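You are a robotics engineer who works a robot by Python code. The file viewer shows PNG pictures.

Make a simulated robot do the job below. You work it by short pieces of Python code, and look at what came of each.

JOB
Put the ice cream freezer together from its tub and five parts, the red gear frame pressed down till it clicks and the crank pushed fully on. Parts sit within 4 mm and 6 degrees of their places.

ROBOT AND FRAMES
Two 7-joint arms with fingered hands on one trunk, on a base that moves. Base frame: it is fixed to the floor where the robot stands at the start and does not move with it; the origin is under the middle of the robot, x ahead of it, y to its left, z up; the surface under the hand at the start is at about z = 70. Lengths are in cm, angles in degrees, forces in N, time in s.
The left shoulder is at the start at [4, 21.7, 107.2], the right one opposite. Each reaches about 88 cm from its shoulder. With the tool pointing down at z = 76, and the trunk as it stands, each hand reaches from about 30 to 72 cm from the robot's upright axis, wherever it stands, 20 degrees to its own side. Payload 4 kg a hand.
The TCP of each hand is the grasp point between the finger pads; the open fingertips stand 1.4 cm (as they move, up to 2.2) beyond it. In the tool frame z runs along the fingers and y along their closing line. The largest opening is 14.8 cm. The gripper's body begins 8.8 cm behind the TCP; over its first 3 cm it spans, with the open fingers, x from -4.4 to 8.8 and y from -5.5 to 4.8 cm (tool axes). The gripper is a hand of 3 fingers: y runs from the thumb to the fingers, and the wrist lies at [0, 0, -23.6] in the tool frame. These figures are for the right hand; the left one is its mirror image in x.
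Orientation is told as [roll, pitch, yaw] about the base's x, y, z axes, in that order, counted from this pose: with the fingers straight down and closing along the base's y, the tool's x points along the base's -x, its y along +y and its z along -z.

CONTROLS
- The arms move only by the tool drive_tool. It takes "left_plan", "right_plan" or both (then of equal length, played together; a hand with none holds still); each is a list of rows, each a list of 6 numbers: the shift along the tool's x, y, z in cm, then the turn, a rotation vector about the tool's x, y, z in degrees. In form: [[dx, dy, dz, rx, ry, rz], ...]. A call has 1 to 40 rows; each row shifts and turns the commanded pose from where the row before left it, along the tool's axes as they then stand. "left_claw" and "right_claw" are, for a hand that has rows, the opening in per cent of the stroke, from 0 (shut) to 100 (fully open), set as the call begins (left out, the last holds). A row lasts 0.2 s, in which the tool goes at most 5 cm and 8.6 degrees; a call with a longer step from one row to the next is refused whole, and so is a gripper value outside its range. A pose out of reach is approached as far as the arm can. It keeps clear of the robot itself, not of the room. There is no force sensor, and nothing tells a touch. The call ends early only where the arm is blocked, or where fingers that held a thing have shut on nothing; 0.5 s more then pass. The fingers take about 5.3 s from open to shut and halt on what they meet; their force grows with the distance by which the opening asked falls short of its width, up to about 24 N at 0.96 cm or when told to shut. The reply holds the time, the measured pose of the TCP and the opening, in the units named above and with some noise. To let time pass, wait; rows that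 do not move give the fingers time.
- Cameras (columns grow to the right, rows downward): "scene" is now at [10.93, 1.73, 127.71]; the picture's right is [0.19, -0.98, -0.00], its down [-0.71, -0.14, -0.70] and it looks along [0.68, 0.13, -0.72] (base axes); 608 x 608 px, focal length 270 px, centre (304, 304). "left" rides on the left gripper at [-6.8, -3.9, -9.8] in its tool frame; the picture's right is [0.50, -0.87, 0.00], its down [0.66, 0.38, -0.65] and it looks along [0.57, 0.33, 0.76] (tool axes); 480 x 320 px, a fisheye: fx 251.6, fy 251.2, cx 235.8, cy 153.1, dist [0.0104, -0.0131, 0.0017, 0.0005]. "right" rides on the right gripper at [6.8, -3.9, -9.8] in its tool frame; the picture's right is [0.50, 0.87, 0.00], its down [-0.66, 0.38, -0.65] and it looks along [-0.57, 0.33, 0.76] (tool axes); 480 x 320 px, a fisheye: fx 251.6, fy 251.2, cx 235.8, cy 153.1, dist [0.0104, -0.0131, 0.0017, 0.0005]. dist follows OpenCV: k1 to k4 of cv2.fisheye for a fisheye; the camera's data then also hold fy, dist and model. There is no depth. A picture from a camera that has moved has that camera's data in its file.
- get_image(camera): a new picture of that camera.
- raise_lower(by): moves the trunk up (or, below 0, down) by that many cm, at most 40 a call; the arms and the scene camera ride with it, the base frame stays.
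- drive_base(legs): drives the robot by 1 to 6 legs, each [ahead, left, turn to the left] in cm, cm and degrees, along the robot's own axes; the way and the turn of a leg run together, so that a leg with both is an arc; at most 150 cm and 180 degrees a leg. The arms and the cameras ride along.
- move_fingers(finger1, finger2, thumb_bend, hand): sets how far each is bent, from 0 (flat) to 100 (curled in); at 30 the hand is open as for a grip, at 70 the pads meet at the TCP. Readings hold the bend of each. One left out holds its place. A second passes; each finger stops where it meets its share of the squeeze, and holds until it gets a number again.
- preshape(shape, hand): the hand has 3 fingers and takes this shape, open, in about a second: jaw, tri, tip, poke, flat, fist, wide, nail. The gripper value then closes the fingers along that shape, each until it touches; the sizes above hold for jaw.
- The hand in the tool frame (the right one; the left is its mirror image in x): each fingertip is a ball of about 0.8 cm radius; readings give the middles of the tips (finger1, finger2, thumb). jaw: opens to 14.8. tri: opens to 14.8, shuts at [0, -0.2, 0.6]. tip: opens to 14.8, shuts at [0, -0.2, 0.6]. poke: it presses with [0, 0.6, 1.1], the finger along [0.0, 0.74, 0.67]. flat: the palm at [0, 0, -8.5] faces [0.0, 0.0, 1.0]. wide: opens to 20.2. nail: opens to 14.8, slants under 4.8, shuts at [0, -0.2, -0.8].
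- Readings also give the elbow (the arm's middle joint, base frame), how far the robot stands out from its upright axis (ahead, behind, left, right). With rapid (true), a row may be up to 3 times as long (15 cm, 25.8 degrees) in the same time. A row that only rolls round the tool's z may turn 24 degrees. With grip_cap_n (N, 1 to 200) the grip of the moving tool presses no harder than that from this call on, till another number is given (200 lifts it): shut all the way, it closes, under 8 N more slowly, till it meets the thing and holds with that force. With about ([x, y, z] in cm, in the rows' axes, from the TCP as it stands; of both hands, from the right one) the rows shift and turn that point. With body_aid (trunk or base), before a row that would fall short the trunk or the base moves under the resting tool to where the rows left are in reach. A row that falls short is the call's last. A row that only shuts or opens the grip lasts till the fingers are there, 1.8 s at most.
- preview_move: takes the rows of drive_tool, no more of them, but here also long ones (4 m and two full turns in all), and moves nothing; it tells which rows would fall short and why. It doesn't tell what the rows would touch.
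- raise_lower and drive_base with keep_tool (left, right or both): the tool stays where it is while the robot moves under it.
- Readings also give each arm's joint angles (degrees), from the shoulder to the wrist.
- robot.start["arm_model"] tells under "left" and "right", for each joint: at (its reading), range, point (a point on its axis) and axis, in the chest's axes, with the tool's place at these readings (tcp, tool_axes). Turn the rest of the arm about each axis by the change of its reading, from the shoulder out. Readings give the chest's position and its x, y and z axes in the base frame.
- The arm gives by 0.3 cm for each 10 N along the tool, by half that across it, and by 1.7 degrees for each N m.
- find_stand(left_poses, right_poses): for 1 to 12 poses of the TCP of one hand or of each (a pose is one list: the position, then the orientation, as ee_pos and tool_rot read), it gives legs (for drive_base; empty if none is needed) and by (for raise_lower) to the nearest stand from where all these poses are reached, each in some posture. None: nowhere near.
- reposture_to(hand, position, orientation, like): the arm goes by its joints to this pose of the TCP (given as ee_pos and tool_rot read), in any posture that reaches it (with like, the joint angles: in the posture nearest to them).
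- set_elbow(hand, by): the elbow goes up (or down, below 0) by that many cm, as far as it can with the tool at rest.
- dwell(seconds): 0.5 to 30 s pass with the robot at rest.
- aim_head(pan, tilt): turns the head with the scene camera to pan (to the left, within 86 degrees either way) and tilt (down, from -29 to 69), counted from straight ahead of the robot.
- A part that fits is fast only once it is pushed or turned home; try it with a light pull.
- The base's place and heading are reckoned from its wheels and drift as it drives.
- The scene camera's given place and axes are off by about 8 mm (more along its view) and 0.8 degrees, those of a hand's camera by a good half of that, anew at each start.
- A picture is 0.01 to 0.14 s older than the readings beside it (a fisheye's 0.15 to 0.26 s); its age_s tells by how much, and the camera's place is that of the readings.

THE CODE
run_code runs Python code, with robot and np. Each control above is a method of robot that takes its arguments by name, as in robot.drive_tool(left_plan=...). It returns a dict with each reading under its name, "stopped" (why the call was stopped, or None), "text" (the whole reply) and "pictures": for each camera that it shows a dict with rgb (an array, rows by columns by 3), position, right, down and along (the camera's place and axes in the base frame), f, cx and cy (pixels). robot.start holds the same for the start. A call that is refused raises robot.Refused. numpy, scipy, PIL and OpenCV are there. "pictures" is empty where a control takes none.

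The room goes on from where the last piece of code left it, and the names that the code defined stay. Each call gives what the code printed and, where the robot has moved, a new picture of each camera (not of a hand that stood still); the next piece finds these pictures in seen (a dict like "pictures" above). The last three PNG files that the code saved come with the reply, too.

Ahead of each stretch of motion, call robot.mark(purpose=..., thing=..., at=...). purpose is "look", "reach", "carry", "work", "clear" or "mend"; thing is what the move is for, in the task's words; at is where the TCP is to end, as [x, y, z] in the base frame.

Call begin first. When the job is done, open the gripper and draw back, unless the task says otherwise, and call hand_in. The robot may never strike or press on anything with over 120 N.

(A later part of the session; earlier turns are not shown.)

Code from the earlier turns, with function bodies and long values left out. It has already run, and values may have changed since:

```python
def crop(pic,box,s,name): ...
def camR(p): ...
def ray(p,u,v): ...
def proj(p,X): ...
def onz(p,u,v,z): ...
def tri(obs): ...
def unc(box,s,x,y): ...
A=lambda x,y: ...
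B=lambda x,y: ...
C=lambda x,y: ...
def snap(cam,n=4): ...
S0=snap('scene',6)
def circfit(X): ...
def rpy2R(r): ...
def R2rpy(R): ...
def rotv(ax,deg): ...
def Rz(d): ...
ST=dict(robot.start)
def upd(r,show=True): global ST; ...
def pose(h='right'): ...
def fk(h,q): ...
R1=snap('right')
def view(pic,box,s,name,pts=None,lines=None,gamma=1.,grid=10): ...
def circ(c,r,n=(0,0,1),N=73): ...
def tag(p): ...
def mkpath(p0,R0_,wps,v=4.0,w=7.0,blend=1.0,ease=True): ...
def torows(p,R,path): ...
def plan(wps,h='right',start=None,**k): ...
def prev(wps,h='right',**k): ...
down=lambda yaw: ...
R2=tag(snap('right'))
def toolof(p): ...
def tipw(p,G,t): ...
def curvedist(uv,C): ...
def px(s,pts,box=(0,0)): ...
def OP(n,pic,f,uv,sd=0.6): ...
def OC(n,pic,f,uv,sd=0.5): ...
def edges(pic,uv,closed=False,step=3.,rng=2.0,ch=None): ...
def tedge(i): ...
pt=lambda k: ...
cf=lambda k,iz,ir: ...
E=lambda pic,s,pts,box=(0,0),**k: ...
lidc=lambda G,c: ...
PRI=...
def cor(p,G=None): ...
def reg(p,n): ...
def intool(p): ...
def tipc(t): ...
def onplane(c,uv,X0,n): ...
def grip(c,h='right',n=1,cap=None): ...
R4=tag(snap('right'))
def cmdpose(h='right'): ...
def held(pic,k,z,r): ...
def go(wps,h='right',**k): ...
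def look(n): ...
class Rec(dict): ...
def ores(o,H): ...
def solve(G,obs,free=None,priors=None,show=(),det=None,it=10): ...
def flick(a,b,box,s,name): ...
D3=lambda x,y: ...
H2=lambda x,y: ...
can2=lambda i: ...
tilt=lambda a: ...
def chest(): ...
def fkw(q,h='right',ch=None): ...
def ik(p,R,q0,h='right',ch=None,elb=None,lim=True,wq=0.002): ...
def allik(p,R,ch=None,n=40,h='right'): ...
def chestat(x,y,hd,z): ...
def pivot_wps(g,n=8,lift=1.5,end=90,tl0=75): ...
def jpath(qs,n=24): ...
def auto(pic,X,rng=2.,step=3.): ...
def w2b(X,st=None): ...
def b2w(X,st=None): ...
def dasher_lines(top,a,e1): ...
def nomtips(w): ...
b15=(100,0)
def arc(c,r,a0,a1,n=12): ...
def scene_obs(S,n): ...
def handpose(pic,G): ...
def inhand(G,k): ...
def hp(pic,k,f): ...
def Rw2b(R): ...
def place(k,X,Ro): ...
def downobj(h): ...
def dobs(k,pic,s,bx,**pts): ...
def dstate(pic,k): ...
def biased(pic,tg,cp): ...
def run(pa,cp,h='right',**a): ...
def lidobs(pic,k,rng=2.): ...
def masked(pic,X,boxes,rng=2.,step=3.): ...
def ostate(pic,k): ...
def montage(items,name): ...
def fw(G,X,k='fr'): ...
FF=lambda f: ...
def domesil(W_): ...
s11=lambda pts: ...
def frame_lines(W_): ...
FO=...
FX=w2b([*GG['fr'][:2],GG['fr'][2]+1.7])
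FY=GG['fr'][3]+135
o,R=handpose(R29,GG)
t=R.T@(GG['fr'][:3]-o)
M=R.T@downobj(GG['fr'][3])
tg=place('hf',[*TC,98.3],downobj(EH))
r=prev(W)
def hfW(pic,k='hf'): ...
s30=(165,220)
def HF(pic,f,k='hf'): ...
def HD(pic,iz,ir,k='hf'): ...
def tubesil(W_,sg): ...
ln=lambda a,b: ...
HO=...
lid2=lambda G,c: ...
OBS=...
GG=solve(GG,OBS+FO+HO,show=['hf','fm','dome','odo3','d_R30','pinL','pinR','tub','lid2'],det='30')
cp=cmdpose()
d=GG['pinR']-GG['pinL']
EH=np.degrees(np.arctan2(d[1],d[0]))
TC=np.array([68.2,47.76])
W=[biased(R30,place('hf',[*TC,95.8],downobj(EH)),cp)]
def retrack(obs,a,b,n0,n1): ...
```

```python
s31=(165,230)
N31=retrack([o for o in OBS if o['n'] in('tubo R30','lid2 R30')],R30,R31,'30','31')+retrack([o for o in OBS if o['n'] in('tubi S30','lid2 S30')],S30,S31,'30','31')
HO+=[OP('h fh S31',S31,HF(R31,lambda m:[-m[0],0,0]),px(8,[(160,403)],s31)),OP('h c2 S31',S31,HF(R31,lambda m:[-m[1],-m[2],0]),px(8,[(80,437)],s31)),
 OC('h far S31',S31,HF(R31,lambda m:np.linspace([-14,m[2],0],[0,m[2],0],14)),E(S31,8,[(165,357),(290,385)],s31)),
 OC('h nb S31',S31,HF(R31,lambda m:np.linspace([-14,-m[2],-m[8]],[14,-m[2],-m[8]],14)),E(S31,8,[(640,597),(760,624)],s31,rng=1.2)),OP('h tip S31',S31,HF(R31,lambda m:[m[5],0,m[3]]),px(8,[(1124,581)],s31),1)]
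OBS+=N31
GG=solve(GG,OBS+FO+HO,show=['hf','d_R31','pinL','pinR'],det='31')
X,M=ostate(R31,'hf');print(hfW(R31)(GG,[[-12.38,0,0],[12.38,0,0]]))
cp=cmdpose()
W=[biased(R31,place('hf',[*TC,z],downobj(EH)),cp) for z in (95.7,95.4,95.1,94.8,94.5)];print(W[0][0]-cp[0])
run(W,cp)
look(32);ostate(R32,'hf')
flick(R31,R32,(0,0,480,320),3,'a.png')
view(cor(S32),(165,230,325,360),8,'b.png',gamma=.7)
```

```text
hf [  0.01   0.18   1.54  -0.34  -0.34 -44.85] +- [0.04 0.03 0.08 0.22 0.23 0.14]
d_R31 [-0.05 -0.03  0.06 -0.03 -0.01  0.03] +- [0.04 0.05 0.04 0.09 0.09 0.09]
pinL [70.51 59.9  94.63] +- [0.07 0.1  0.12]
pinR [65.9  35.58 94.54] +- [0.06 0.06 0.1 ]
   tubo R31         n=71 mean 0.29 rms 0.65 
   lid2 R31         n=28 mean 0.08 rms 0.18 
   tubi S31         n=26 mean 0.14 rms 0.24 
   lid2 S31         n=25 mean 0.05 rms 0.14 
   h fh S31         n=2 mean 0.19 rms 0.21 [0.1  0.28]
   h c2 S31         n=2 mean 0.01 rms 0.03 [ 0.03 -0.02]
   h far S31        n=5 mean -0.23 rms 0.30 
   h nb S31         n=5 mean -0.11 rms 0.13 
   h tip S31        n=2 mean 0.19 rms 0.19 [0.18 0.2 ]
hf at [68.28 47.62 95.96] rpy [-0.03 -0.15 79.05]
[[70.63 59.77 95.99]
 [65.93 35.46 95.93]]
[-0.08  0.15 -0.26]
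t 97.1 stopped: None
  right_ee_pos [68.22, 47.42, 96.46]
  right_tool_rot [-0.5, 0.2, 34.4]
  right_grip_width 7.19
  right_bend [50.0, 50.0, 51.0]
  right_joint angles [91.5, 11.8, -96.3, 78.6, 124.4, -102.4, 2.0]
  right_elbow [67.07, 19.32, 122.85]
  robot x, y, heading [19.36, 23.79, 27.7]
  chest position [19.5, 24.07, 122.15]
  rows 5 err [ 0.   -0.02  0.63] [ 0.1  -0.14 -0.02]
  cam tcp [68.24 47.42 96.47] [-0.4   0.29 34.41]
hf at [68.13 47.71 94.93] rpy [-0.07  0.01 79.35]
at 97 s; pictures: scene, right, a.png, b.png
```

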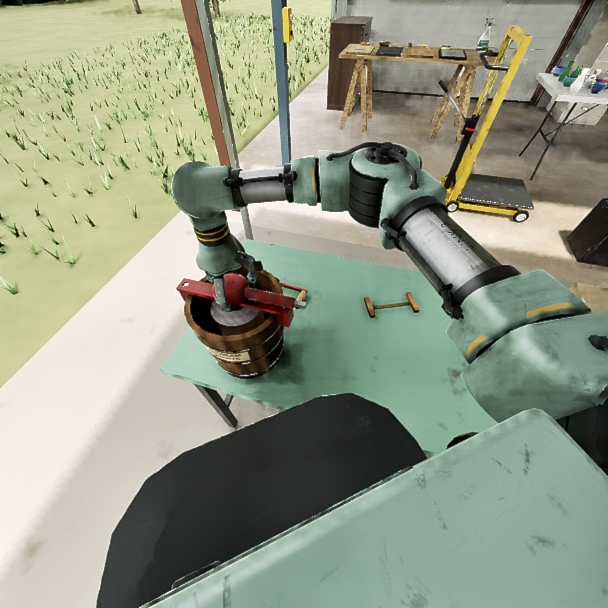

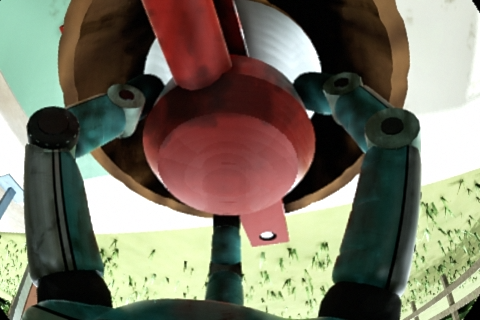

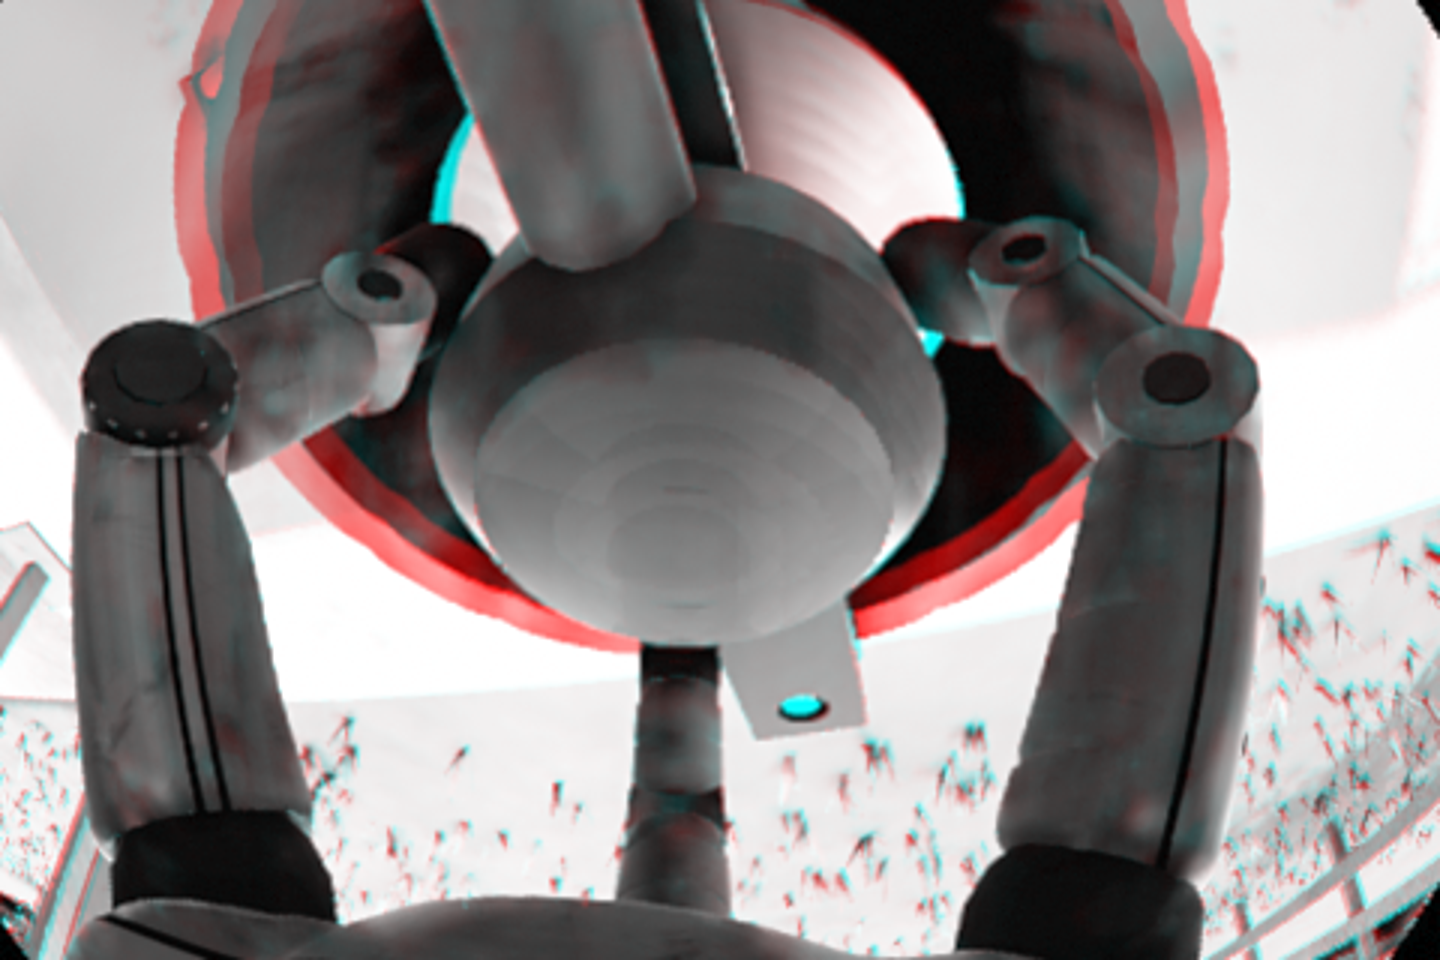

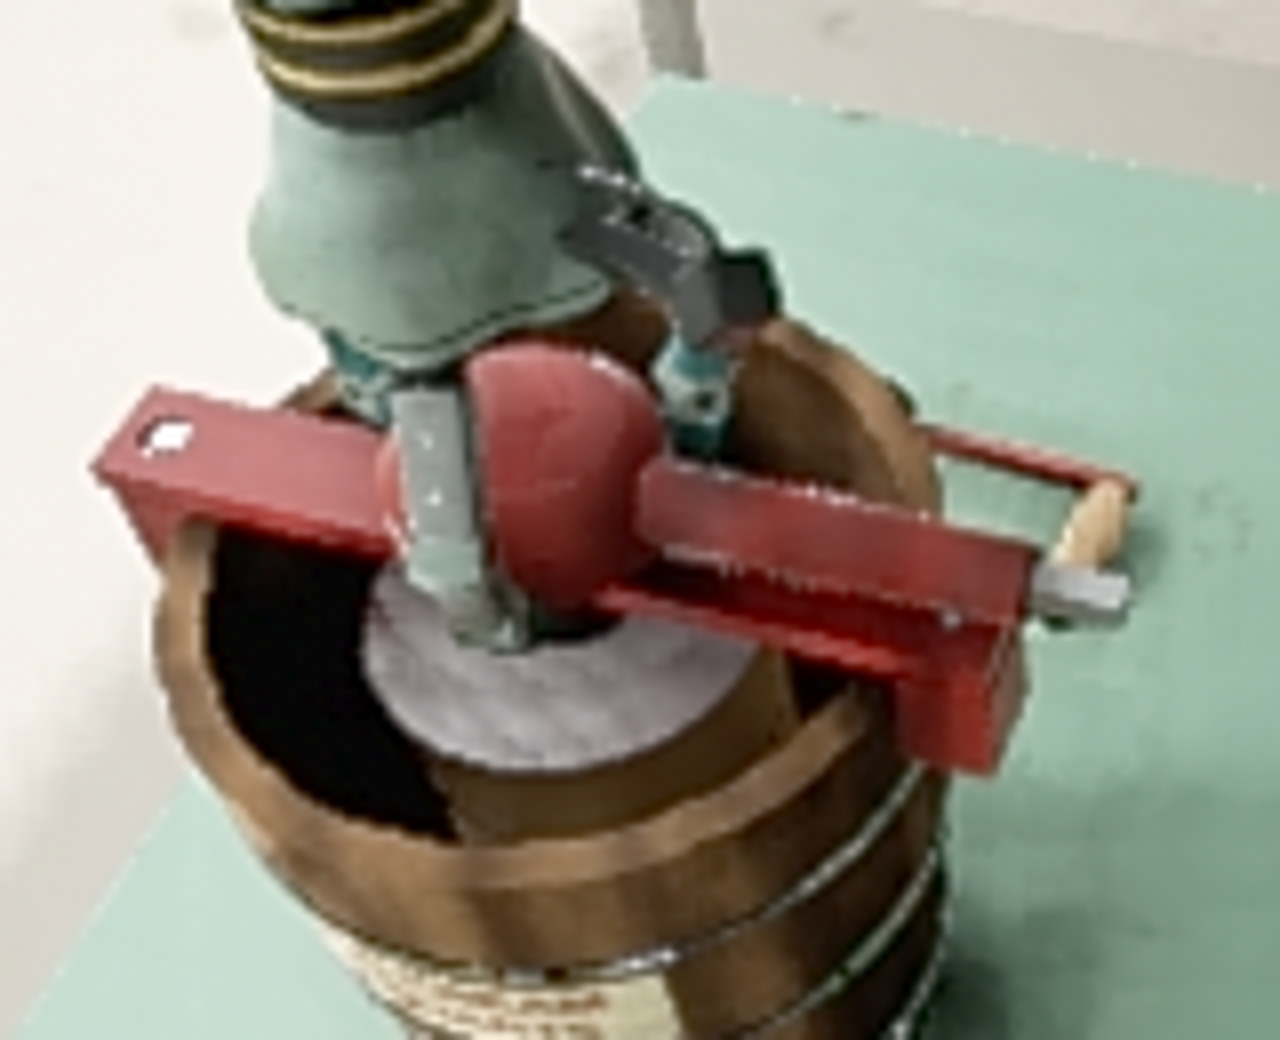

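```python
P5=lambda q:px(5,[q],b15)[0];P3=lambda q:px(3,[q])[0]
for n,ob in [('R outer near',[(cor(R16),*P5((1257,160))),(cor(R20),*P3((1216,222))),(cor(R18),*P3((1352,372))),(cor(S30),*px(8,[(997,770)],s30)[0])]),
 ('R inner near',[(cor(R16),*P5((1140,176))),(cor(R20),*P3((1125,233))),(cor(R18),*P3((1270,390))),(cor(S30),*px(8,[(892,750)],s30)[0])]),
 ('L outer near',[(cor(R16),*P5((46,455))),(cor(R9),*P3((869,573))),(cor(R27),*P3((294,465))),(cor(S30),*px(8,[(112,572)],s30)[0])]),
 ('L outer far',[(cor(R9),*P3((780,591))),(cor(R18),*P3((59,561))),(cor(R6),*P3((792,860)))])]:print(n,*tri(ob))
robot.mark(purpose='work',thing='red gear frame',at=(pose()[0]-[0,0,.2]).tolist())
cp=cmdpose();print(cp[0])
run([(cp[0]+[0,0,-z],cp[1]) for z in (.25,.5,.75,.75)],cp)
look(33);ostate(R33,'hf')
flick(R32,R33,(0,0,480,320),3,'a.png');flick(S32,S33,(165,230,325,360),7,'b.png')
```

```text
R outer near [63.99 34.41 93.68] [0.12, 0.1, 0.28, 0.33]
R inner near [64.54 37.18 93.71] [0.1, 0.11, 0.11, 0.07]
L outer near [69.13 61.62 93.62] [0.05, 0.1, 0.08, 0.05]
L outer far [72.36 60.93 93.61] [0.14, 0.08, 0.13]
[68.26 47.4  95.81]
t 98.0 stopped: None
  right_ee_pos [68.03, 47.39, 96.33]
  right_tool_rot [-0.4, 0.1, 34.2]
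  right_grip_width 7.2
  right_bend [50.0, 50.0, 51.0]
  right_joint angles [91.2, 11.6, -96.3, 78.2, 124.0, -102.2, 1.9]
  right_elbow [67.07, 19.72, 122.81]
  robot x, y, heading [19.36, 23.79, 27.7]
  chest position [19.38, 23.9, 122.11]
  rows 4 err [-0.23 -0.01  1.27] [ 0.24 -0.17 -0.23]
  cam tcp [68.19 47.38 96.26] [-0.4   0.16 34.21]
hf at [68.09 47.67 94.72] rpy [-0.16 -0.08 79.15]
at 98 s; pictures: scene, a.png, b.png
```

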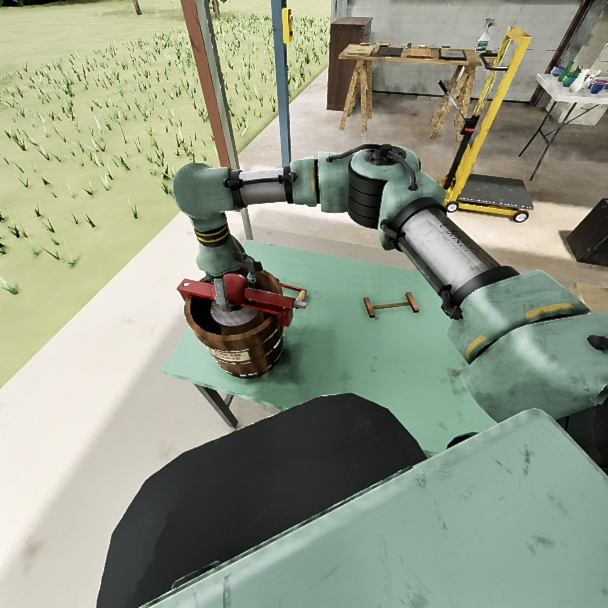

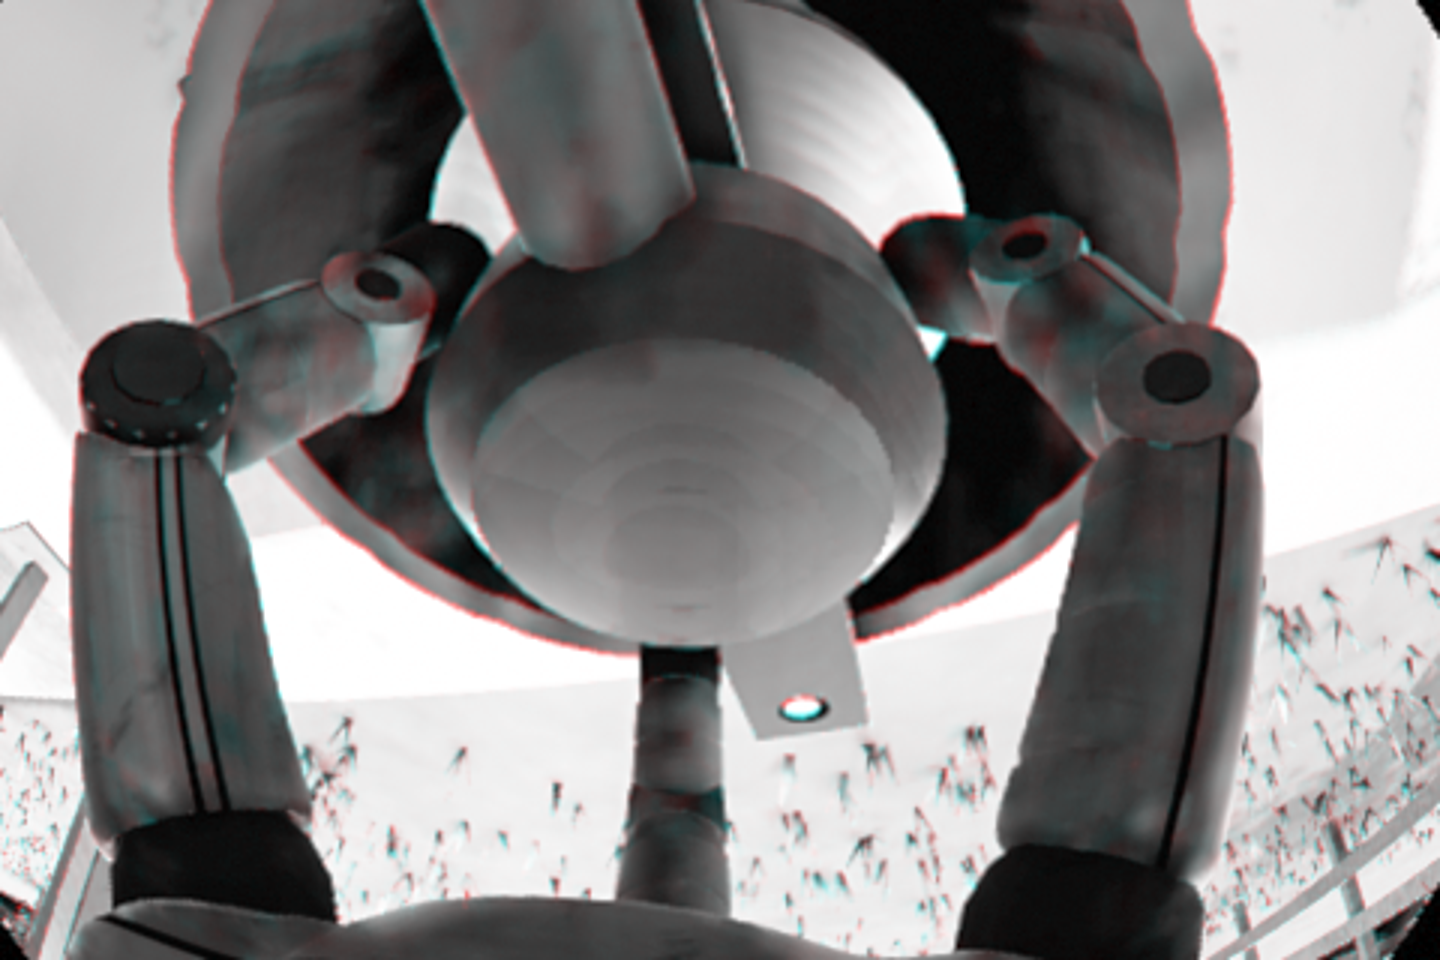

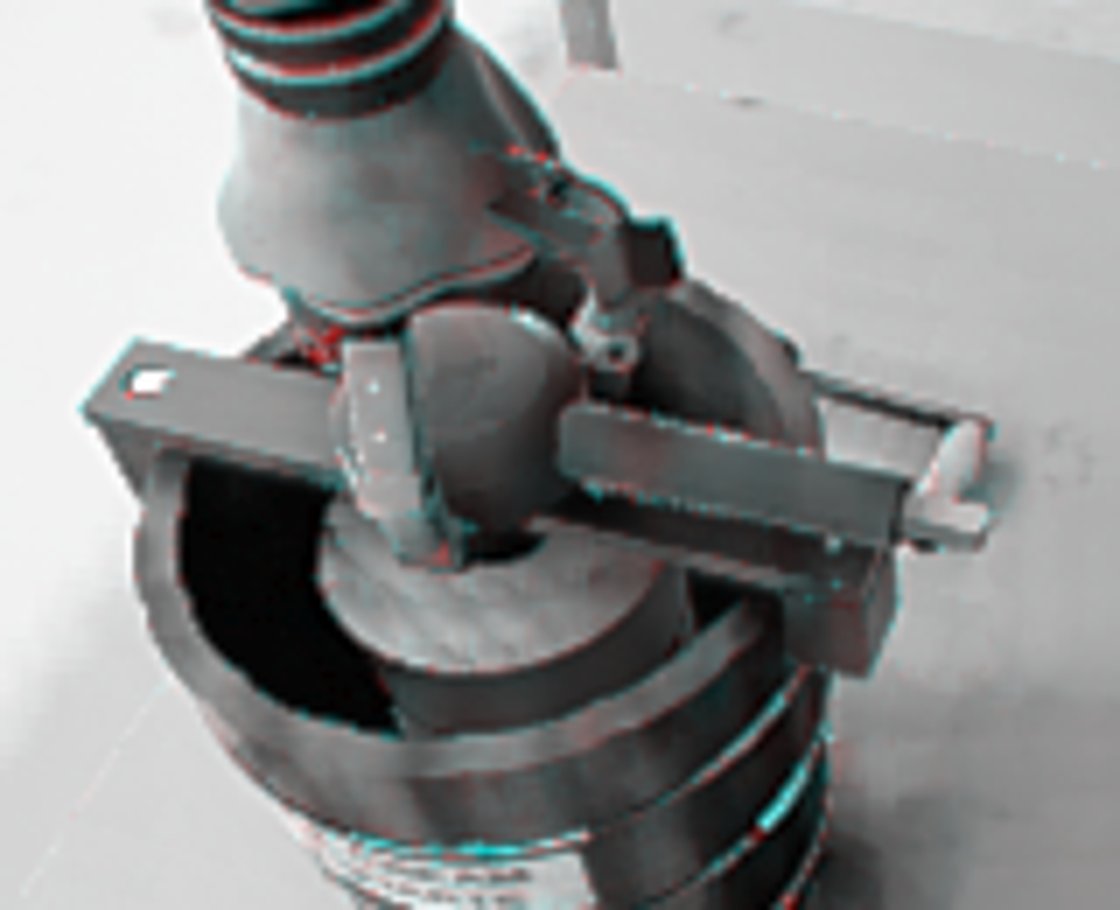

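```python
cp=cmdpose();print(cp[0])
run([(np.r_[cp[0][:2],z],cp[1]) for z in (95.7,96.2,96.5,96.75)],cp)
look(34);ostate(R34,'hf')
flick(R33,R34,(0,0,480,320),3,'a.png');flick(S33,S34,(165,230,325,360),7,'b.png')
montage([(q,(245,215,295,255),9,{}) for q in (R32,R33,R34)],'c.png')
```

```text
[68.31 47.44 95.01]
t 99.1 stopped: None
  right_ee_pos [68.16, 47.45, 96.4]
  right_tool_rot [-0.6, 0.6, 34.2]
  right_grip_width 7.2
  right_bend [50.0, 50.0, 51.0]
  right_joint angles [91.7, 11.7, -96.5, 78.6, 124.9, -102.6, 2.3]
  right_elbow [67.14, 19.71, 122.77]
  robot x, y, heading [19.37, 23.8, 27.7]
  chest position [19.59, 24.03, 122.14]
  rows 4 err [-0.15  0.01 -0.35] [-0.21  0.1  -0.24]
  cam tcp [68.07 47.42 96.43] [-0.49  0.6  34.38]
hf at [67.96 47.7  94.89] rpy [ 0.08  0.29 79.33]
at 99 s; pictures: scene, a.png, b.png, c.png
```

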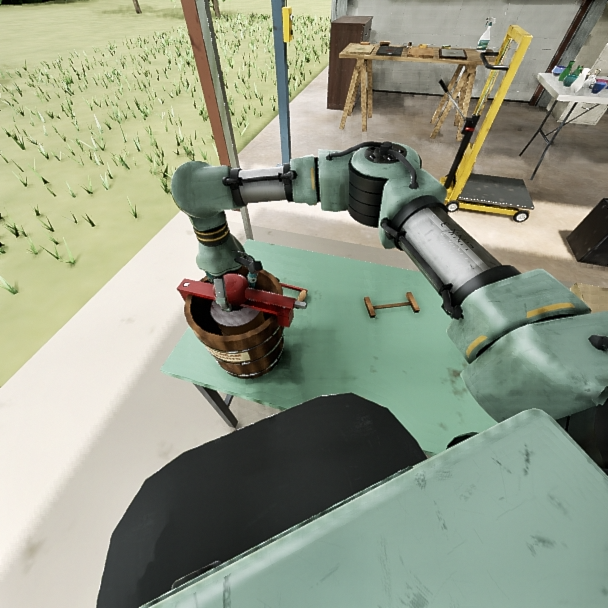

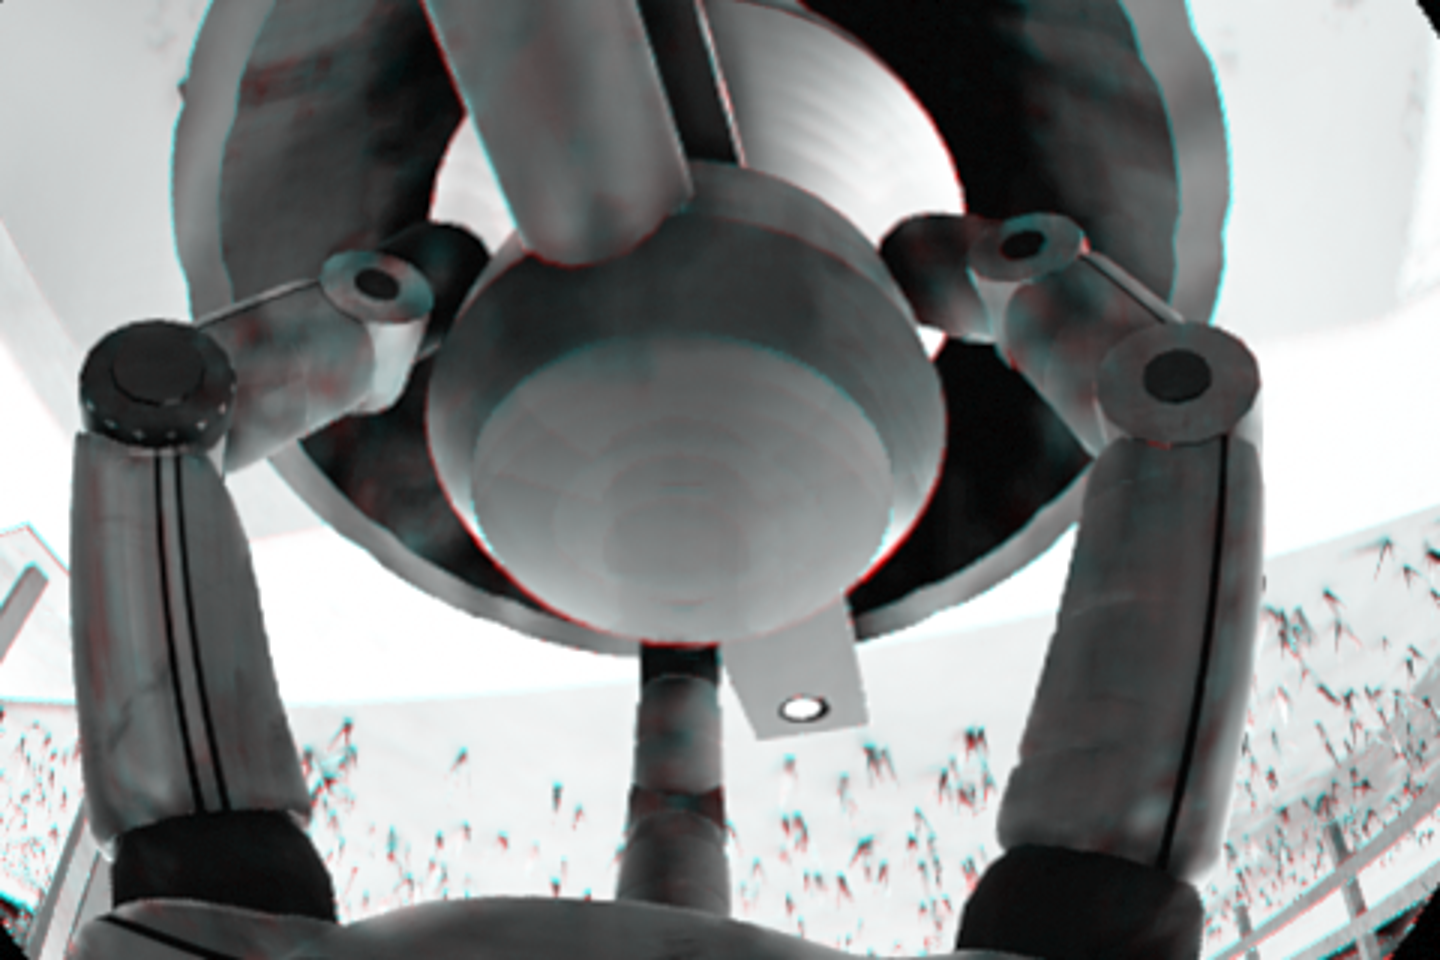

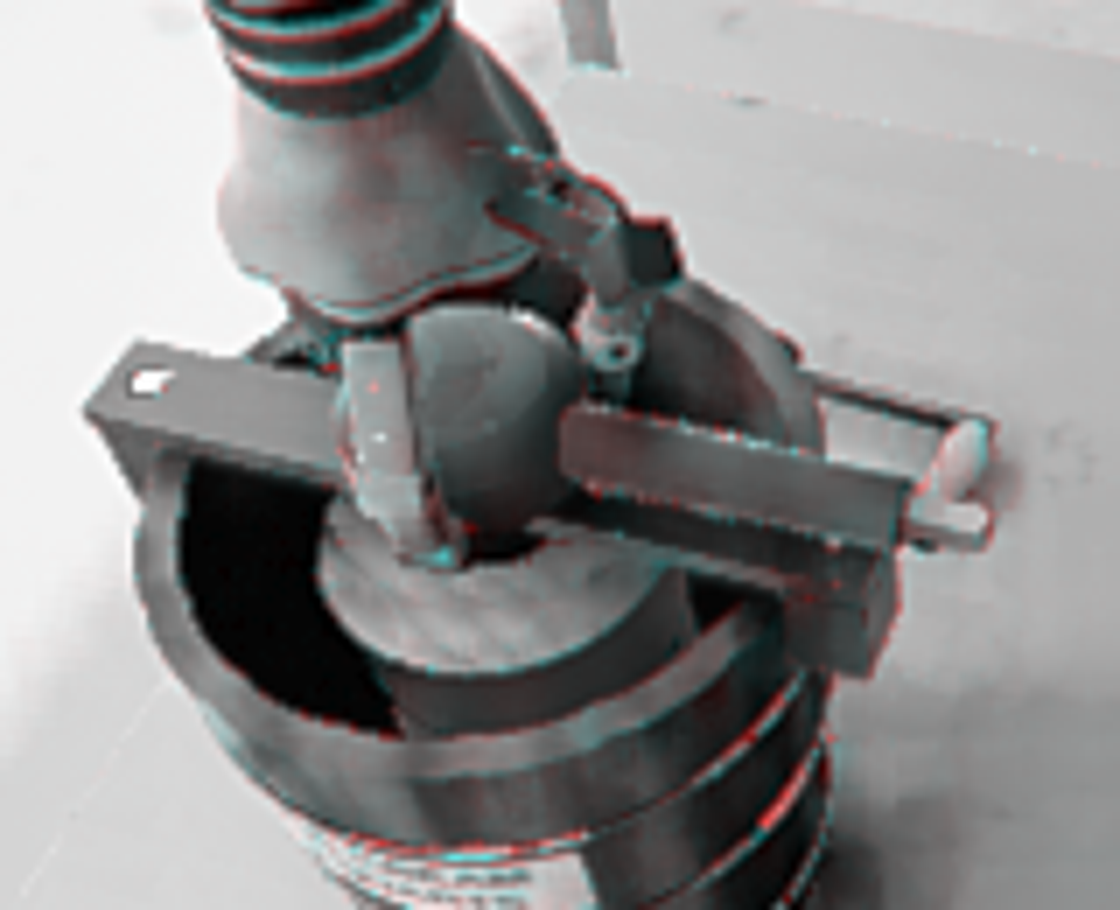

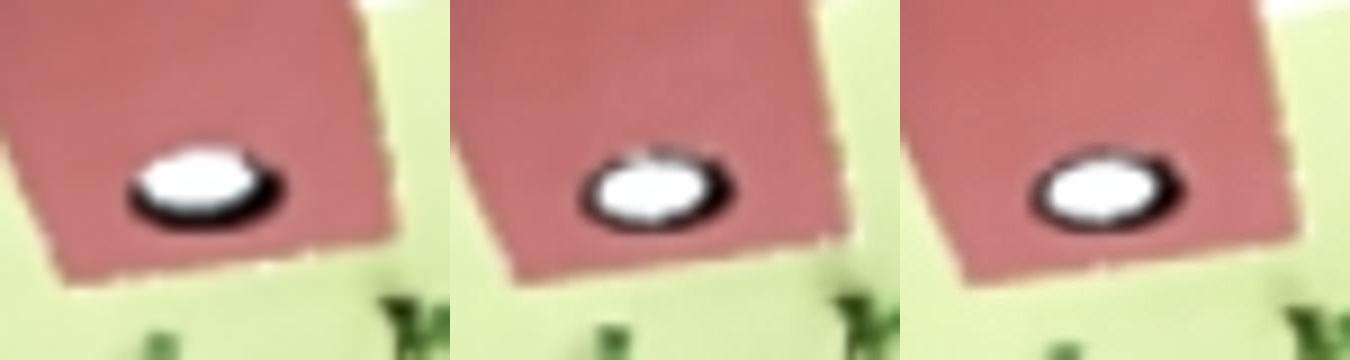

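```python
montage([(R10,(275,110,340,190),10,dict(gamma=.7)),(R14,(90,45,160,105),10,dict(gamma=.7))],'a.png')
montage([(R2,(145,140,200,200),10,dict(gamma=.7)),(S11,(110,320,175,365),12,dict(gamma=.7))],'b.png')
montage([(R1,(92,25,140,100),9,dict(gamma=.7)),(R4,(115,250,170,285),10,dict(gamma=.7)),(S0,(230,232,275,268),10,dict(gamma=.7))],'c.png')
```

```text
at 99 s; pictures: a.png, b.png, c.png
```

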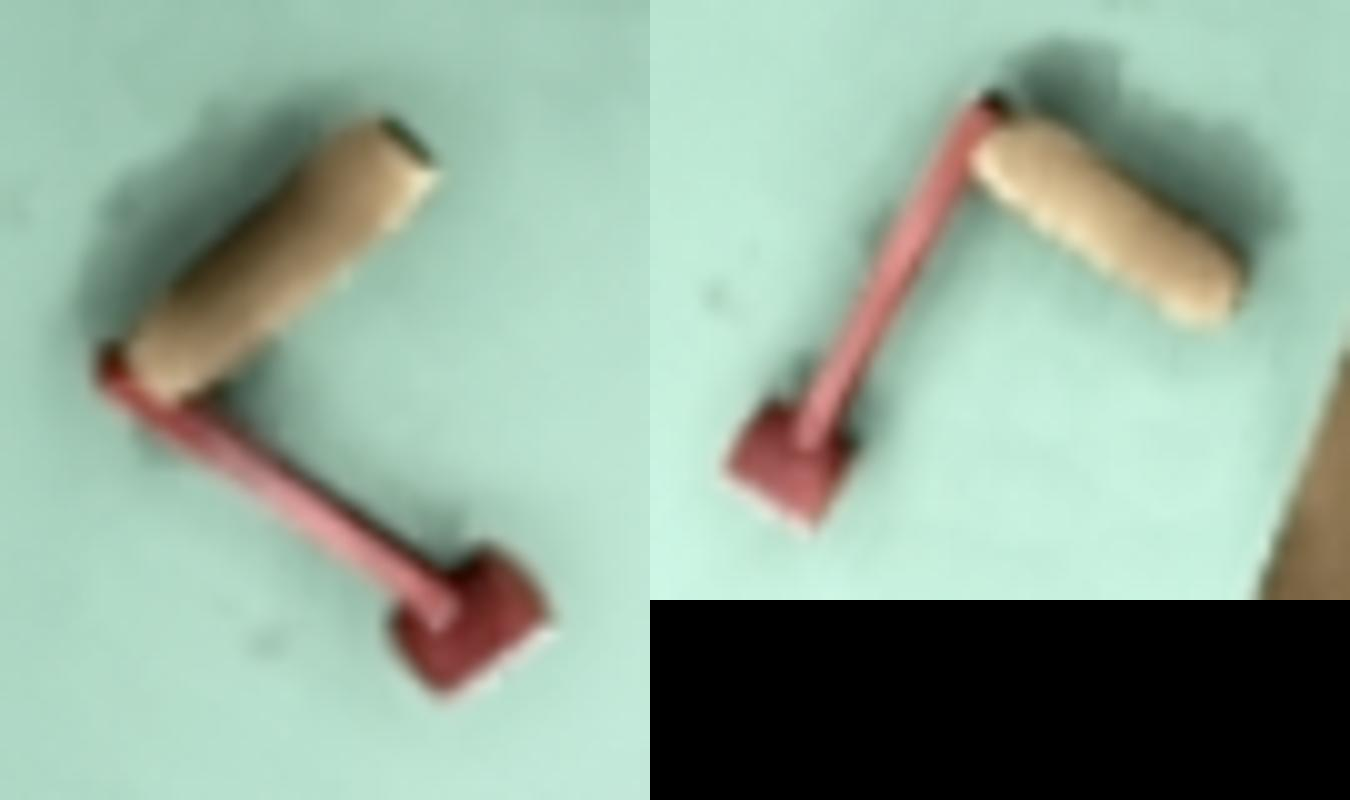

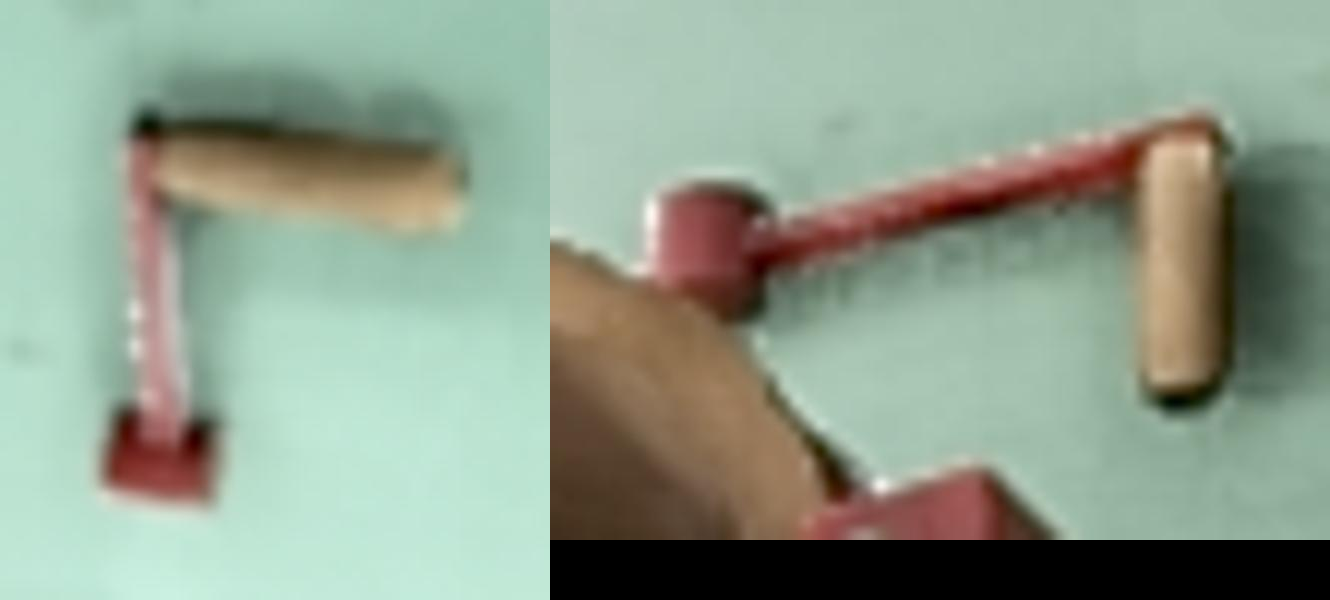

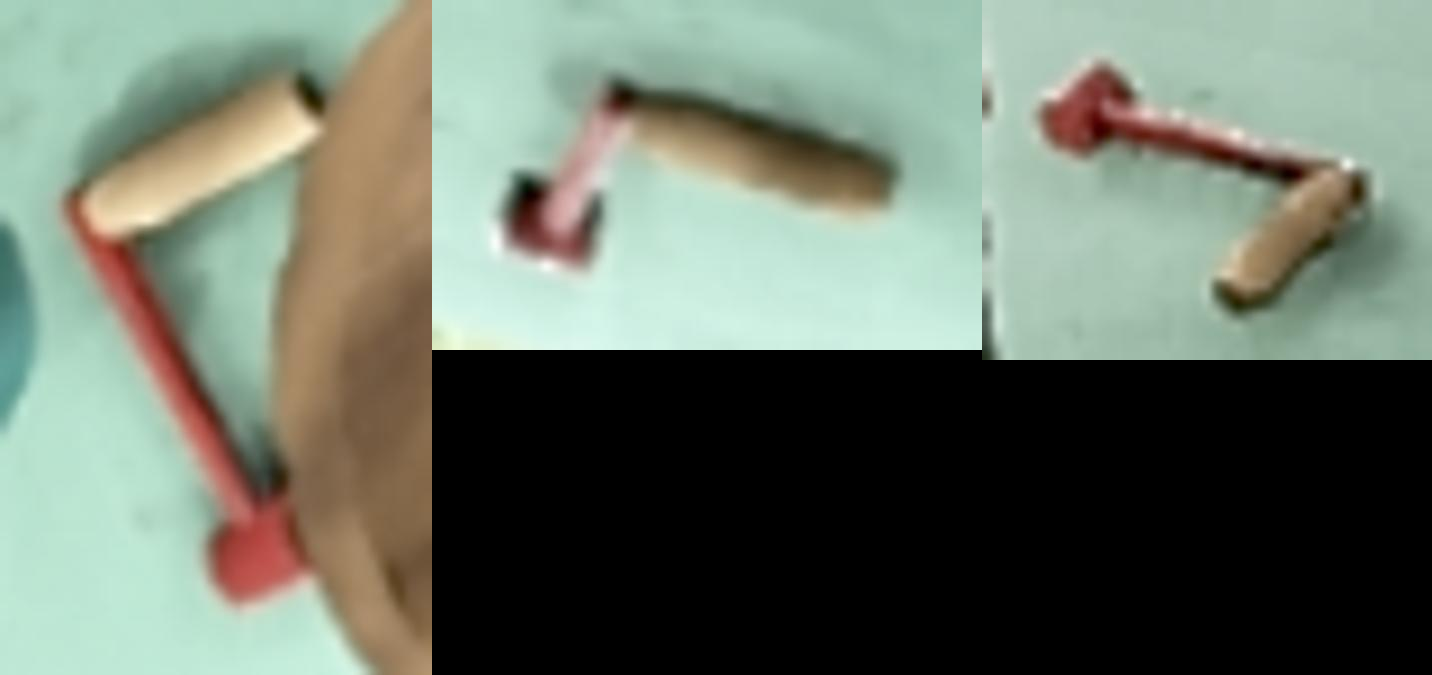

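```python
Q=lambda pic,bx,s,x,y,x0=0:(cor(pic),*px(s,[(x-x0,y)],bx)[0])
hub=tri([Q(R10,(275,110),10,472,622),Q(R14,(90,45),10,790,465,650),Q(R2,(145,140),10,162,458),Q(R4,(115,250),10,550,222,432),Q(S0,(230,232),10,1086,110,982),Q(S11,(110,320),12,710,252,550)])
elb=tri([Q(R10,(275,110),10,135,385),Q(R14,(90,45),10,972,140,650),Q(R2,(145,140),10,145,160),Q(S11,(110,320),12,1185,145,550),Q(R1,(92,25),9,88,222)])
hend=tri([Q(R10,(275,110),10,410,145),Q(R2,(145,140),10,463,188),Q(S11,(110,320),12,1180,393,550),Q(R1,(92,25),9,310,95),Q(S0,(230,232),10,1230,295,982)])
print(hub,elb,hend)
a=elb[0]-hub[0];b=hend[0]-elb[0];print(np.degrees(np.arctan2(a[1],a[0])),np.linalg.norm(a),np.degrees(np.arctan2(b[1],b[0])),np.linalg.norm(b))
print(fkw(ST['right_joint angles'])[2][1])
```

```text
(array([94.62, 44.65, 71.18]), [0.25, 0.4, 0.12, 0.2, 0.11, 0.12]) (array([91.69, 33.65, 71.25]), [0.33, 0.41, 0.15, 0.14, 0.12]) (array([84.2 , 35.45, 71.12]), [0.14, 0.19, 0.13, 0.14, 0.12])
-104.95646571224545 11.387196755401957 166.45741787563114 7.706318208563797
[ 33.05   6.6  122.06]
at 99 s; pictures: none, as the robot has not moved
```

```python
robot.mark(purpose='clear',thing='red gear frame',at=[68.2,47.4,104])
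cp=cmdpose();p1=np.r_[cp[0][:2],96.3]
run([(p1,cp[1])]*4+mkpath(p1,cp[1],[(p1+[0,0,8.5],cp[1])],v=3),cp,right_claw=64)
look(35)
HB=w2b([94.6,44.65,72])
robot.mark(purpose='reach',thing='crank',at=HB.tolist())
W=[([80,44.5,104.5],down(15.5))]
r=prev(W)
if 'every row' in r['text']:
    go(W,claw=45)
    upd(robot.drive_base(legs=[[0,0,58]],keep_tool='right'))
    STAND=4;GG['odo4']=GG['odo3'].copy();PRI['odo4']=(GG['odo3'].copy(),np.array([.7,.7,1.]))
    look(36)
    view(cor(R35),(0,0,480,320),3,'a.png',gamma=.8)
    view(cor(R36),(0,0,480,320),3,'b.png',pts=[hub[0],elb[0],hend[0]],lines=[tedge(1)(GG,0),tedge(2)(GG,0)])
    r=prev([([92,44.5,97],down(15.5)),([94.5,44.5,85],down(15.5)),([94.5,44.5,71.8],down(15.5))])
```

```text
t 101.2 stopped: None
  right_ee_pos [68.18, 47.45, 104.8]
  right_tool_rot [-0.5, 0.5, 34.5]
  right_grip_width 9.59
  right_bend [44.0, 44.0, 44.0]
  right_joint angles [100.6, 11.5, -95.6, 77.5, 135.8, -108.8, 3.8]
  right_elbow [66.36, 19.65, 128.31]
  robot x, y, heading [19.37, 23.79, 27.7]
  chest position [19.47, 24.16, 122.1]
  rows 8 err [-0.07  0.04  0.  ] [-0.07  0.11  0.07]
  cam tcp [ 68.12  47.48 104.77] [-0.52  0.39 34.33]
5 rows: every row is in reach
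right fingertips at the last pose, as now bent (base frame): [[74.7, 45.9, 103.9], [83.9, 48.4, 103.9], [81.5, 39.1, 103.9]]
t 102.8 stopped: None
  right_ee_pos [80.07, 44.51, 104.61]
  right_tool_rot [-0.1, 0.2, 15.4]
  right_grip_width 6.65
  right_bend [52.0, 52.0, 52.0]
  right_joint angles [98.3, 11.3, -96.1, 51.9, 135.6, -111.9, -0.8]
  right_elbow [66.84, 19.86, 127.07]
  robot x, y, heading [19.37, 23.8, 27.7]
  chest position [19.49, 24.13, 122.11]
  rows 5 err [0.07 0.01 0.11] [-0.15  0.17 -0.1 ]
t 111.3 stopped: None
  right_ee_pos [80.23, 44.25, 104.63]
  right_tool_rot [-0.2, 0.0, 15.2]
  right_grip_width 6.66
  right_bend [52.0, 52.0, 52.0]
  right_joint angles [114.9, 104.6, -96.1, 108.0, 143.6, -140.1, 38.2]
  right_elbow [77.03, 18.15, 119.42]
  robot x, y, heading [19.37, 23.98, 85.5]
  chest position [19.34, 24.02, 122.12]
  cam tcp [ 80.24  44.42 104.47] [-0.13 -0.08 15.15]
11 rows: every row is in reach
right fingertips at the last pose, as now bent (base frame): [[90.4, 45.9, 71.2], [97.2, 47.8, 71.2], [95.4, 40.8, 71.1]]
at 111 s; pictures: scene, right, left, a.png, b.png
```

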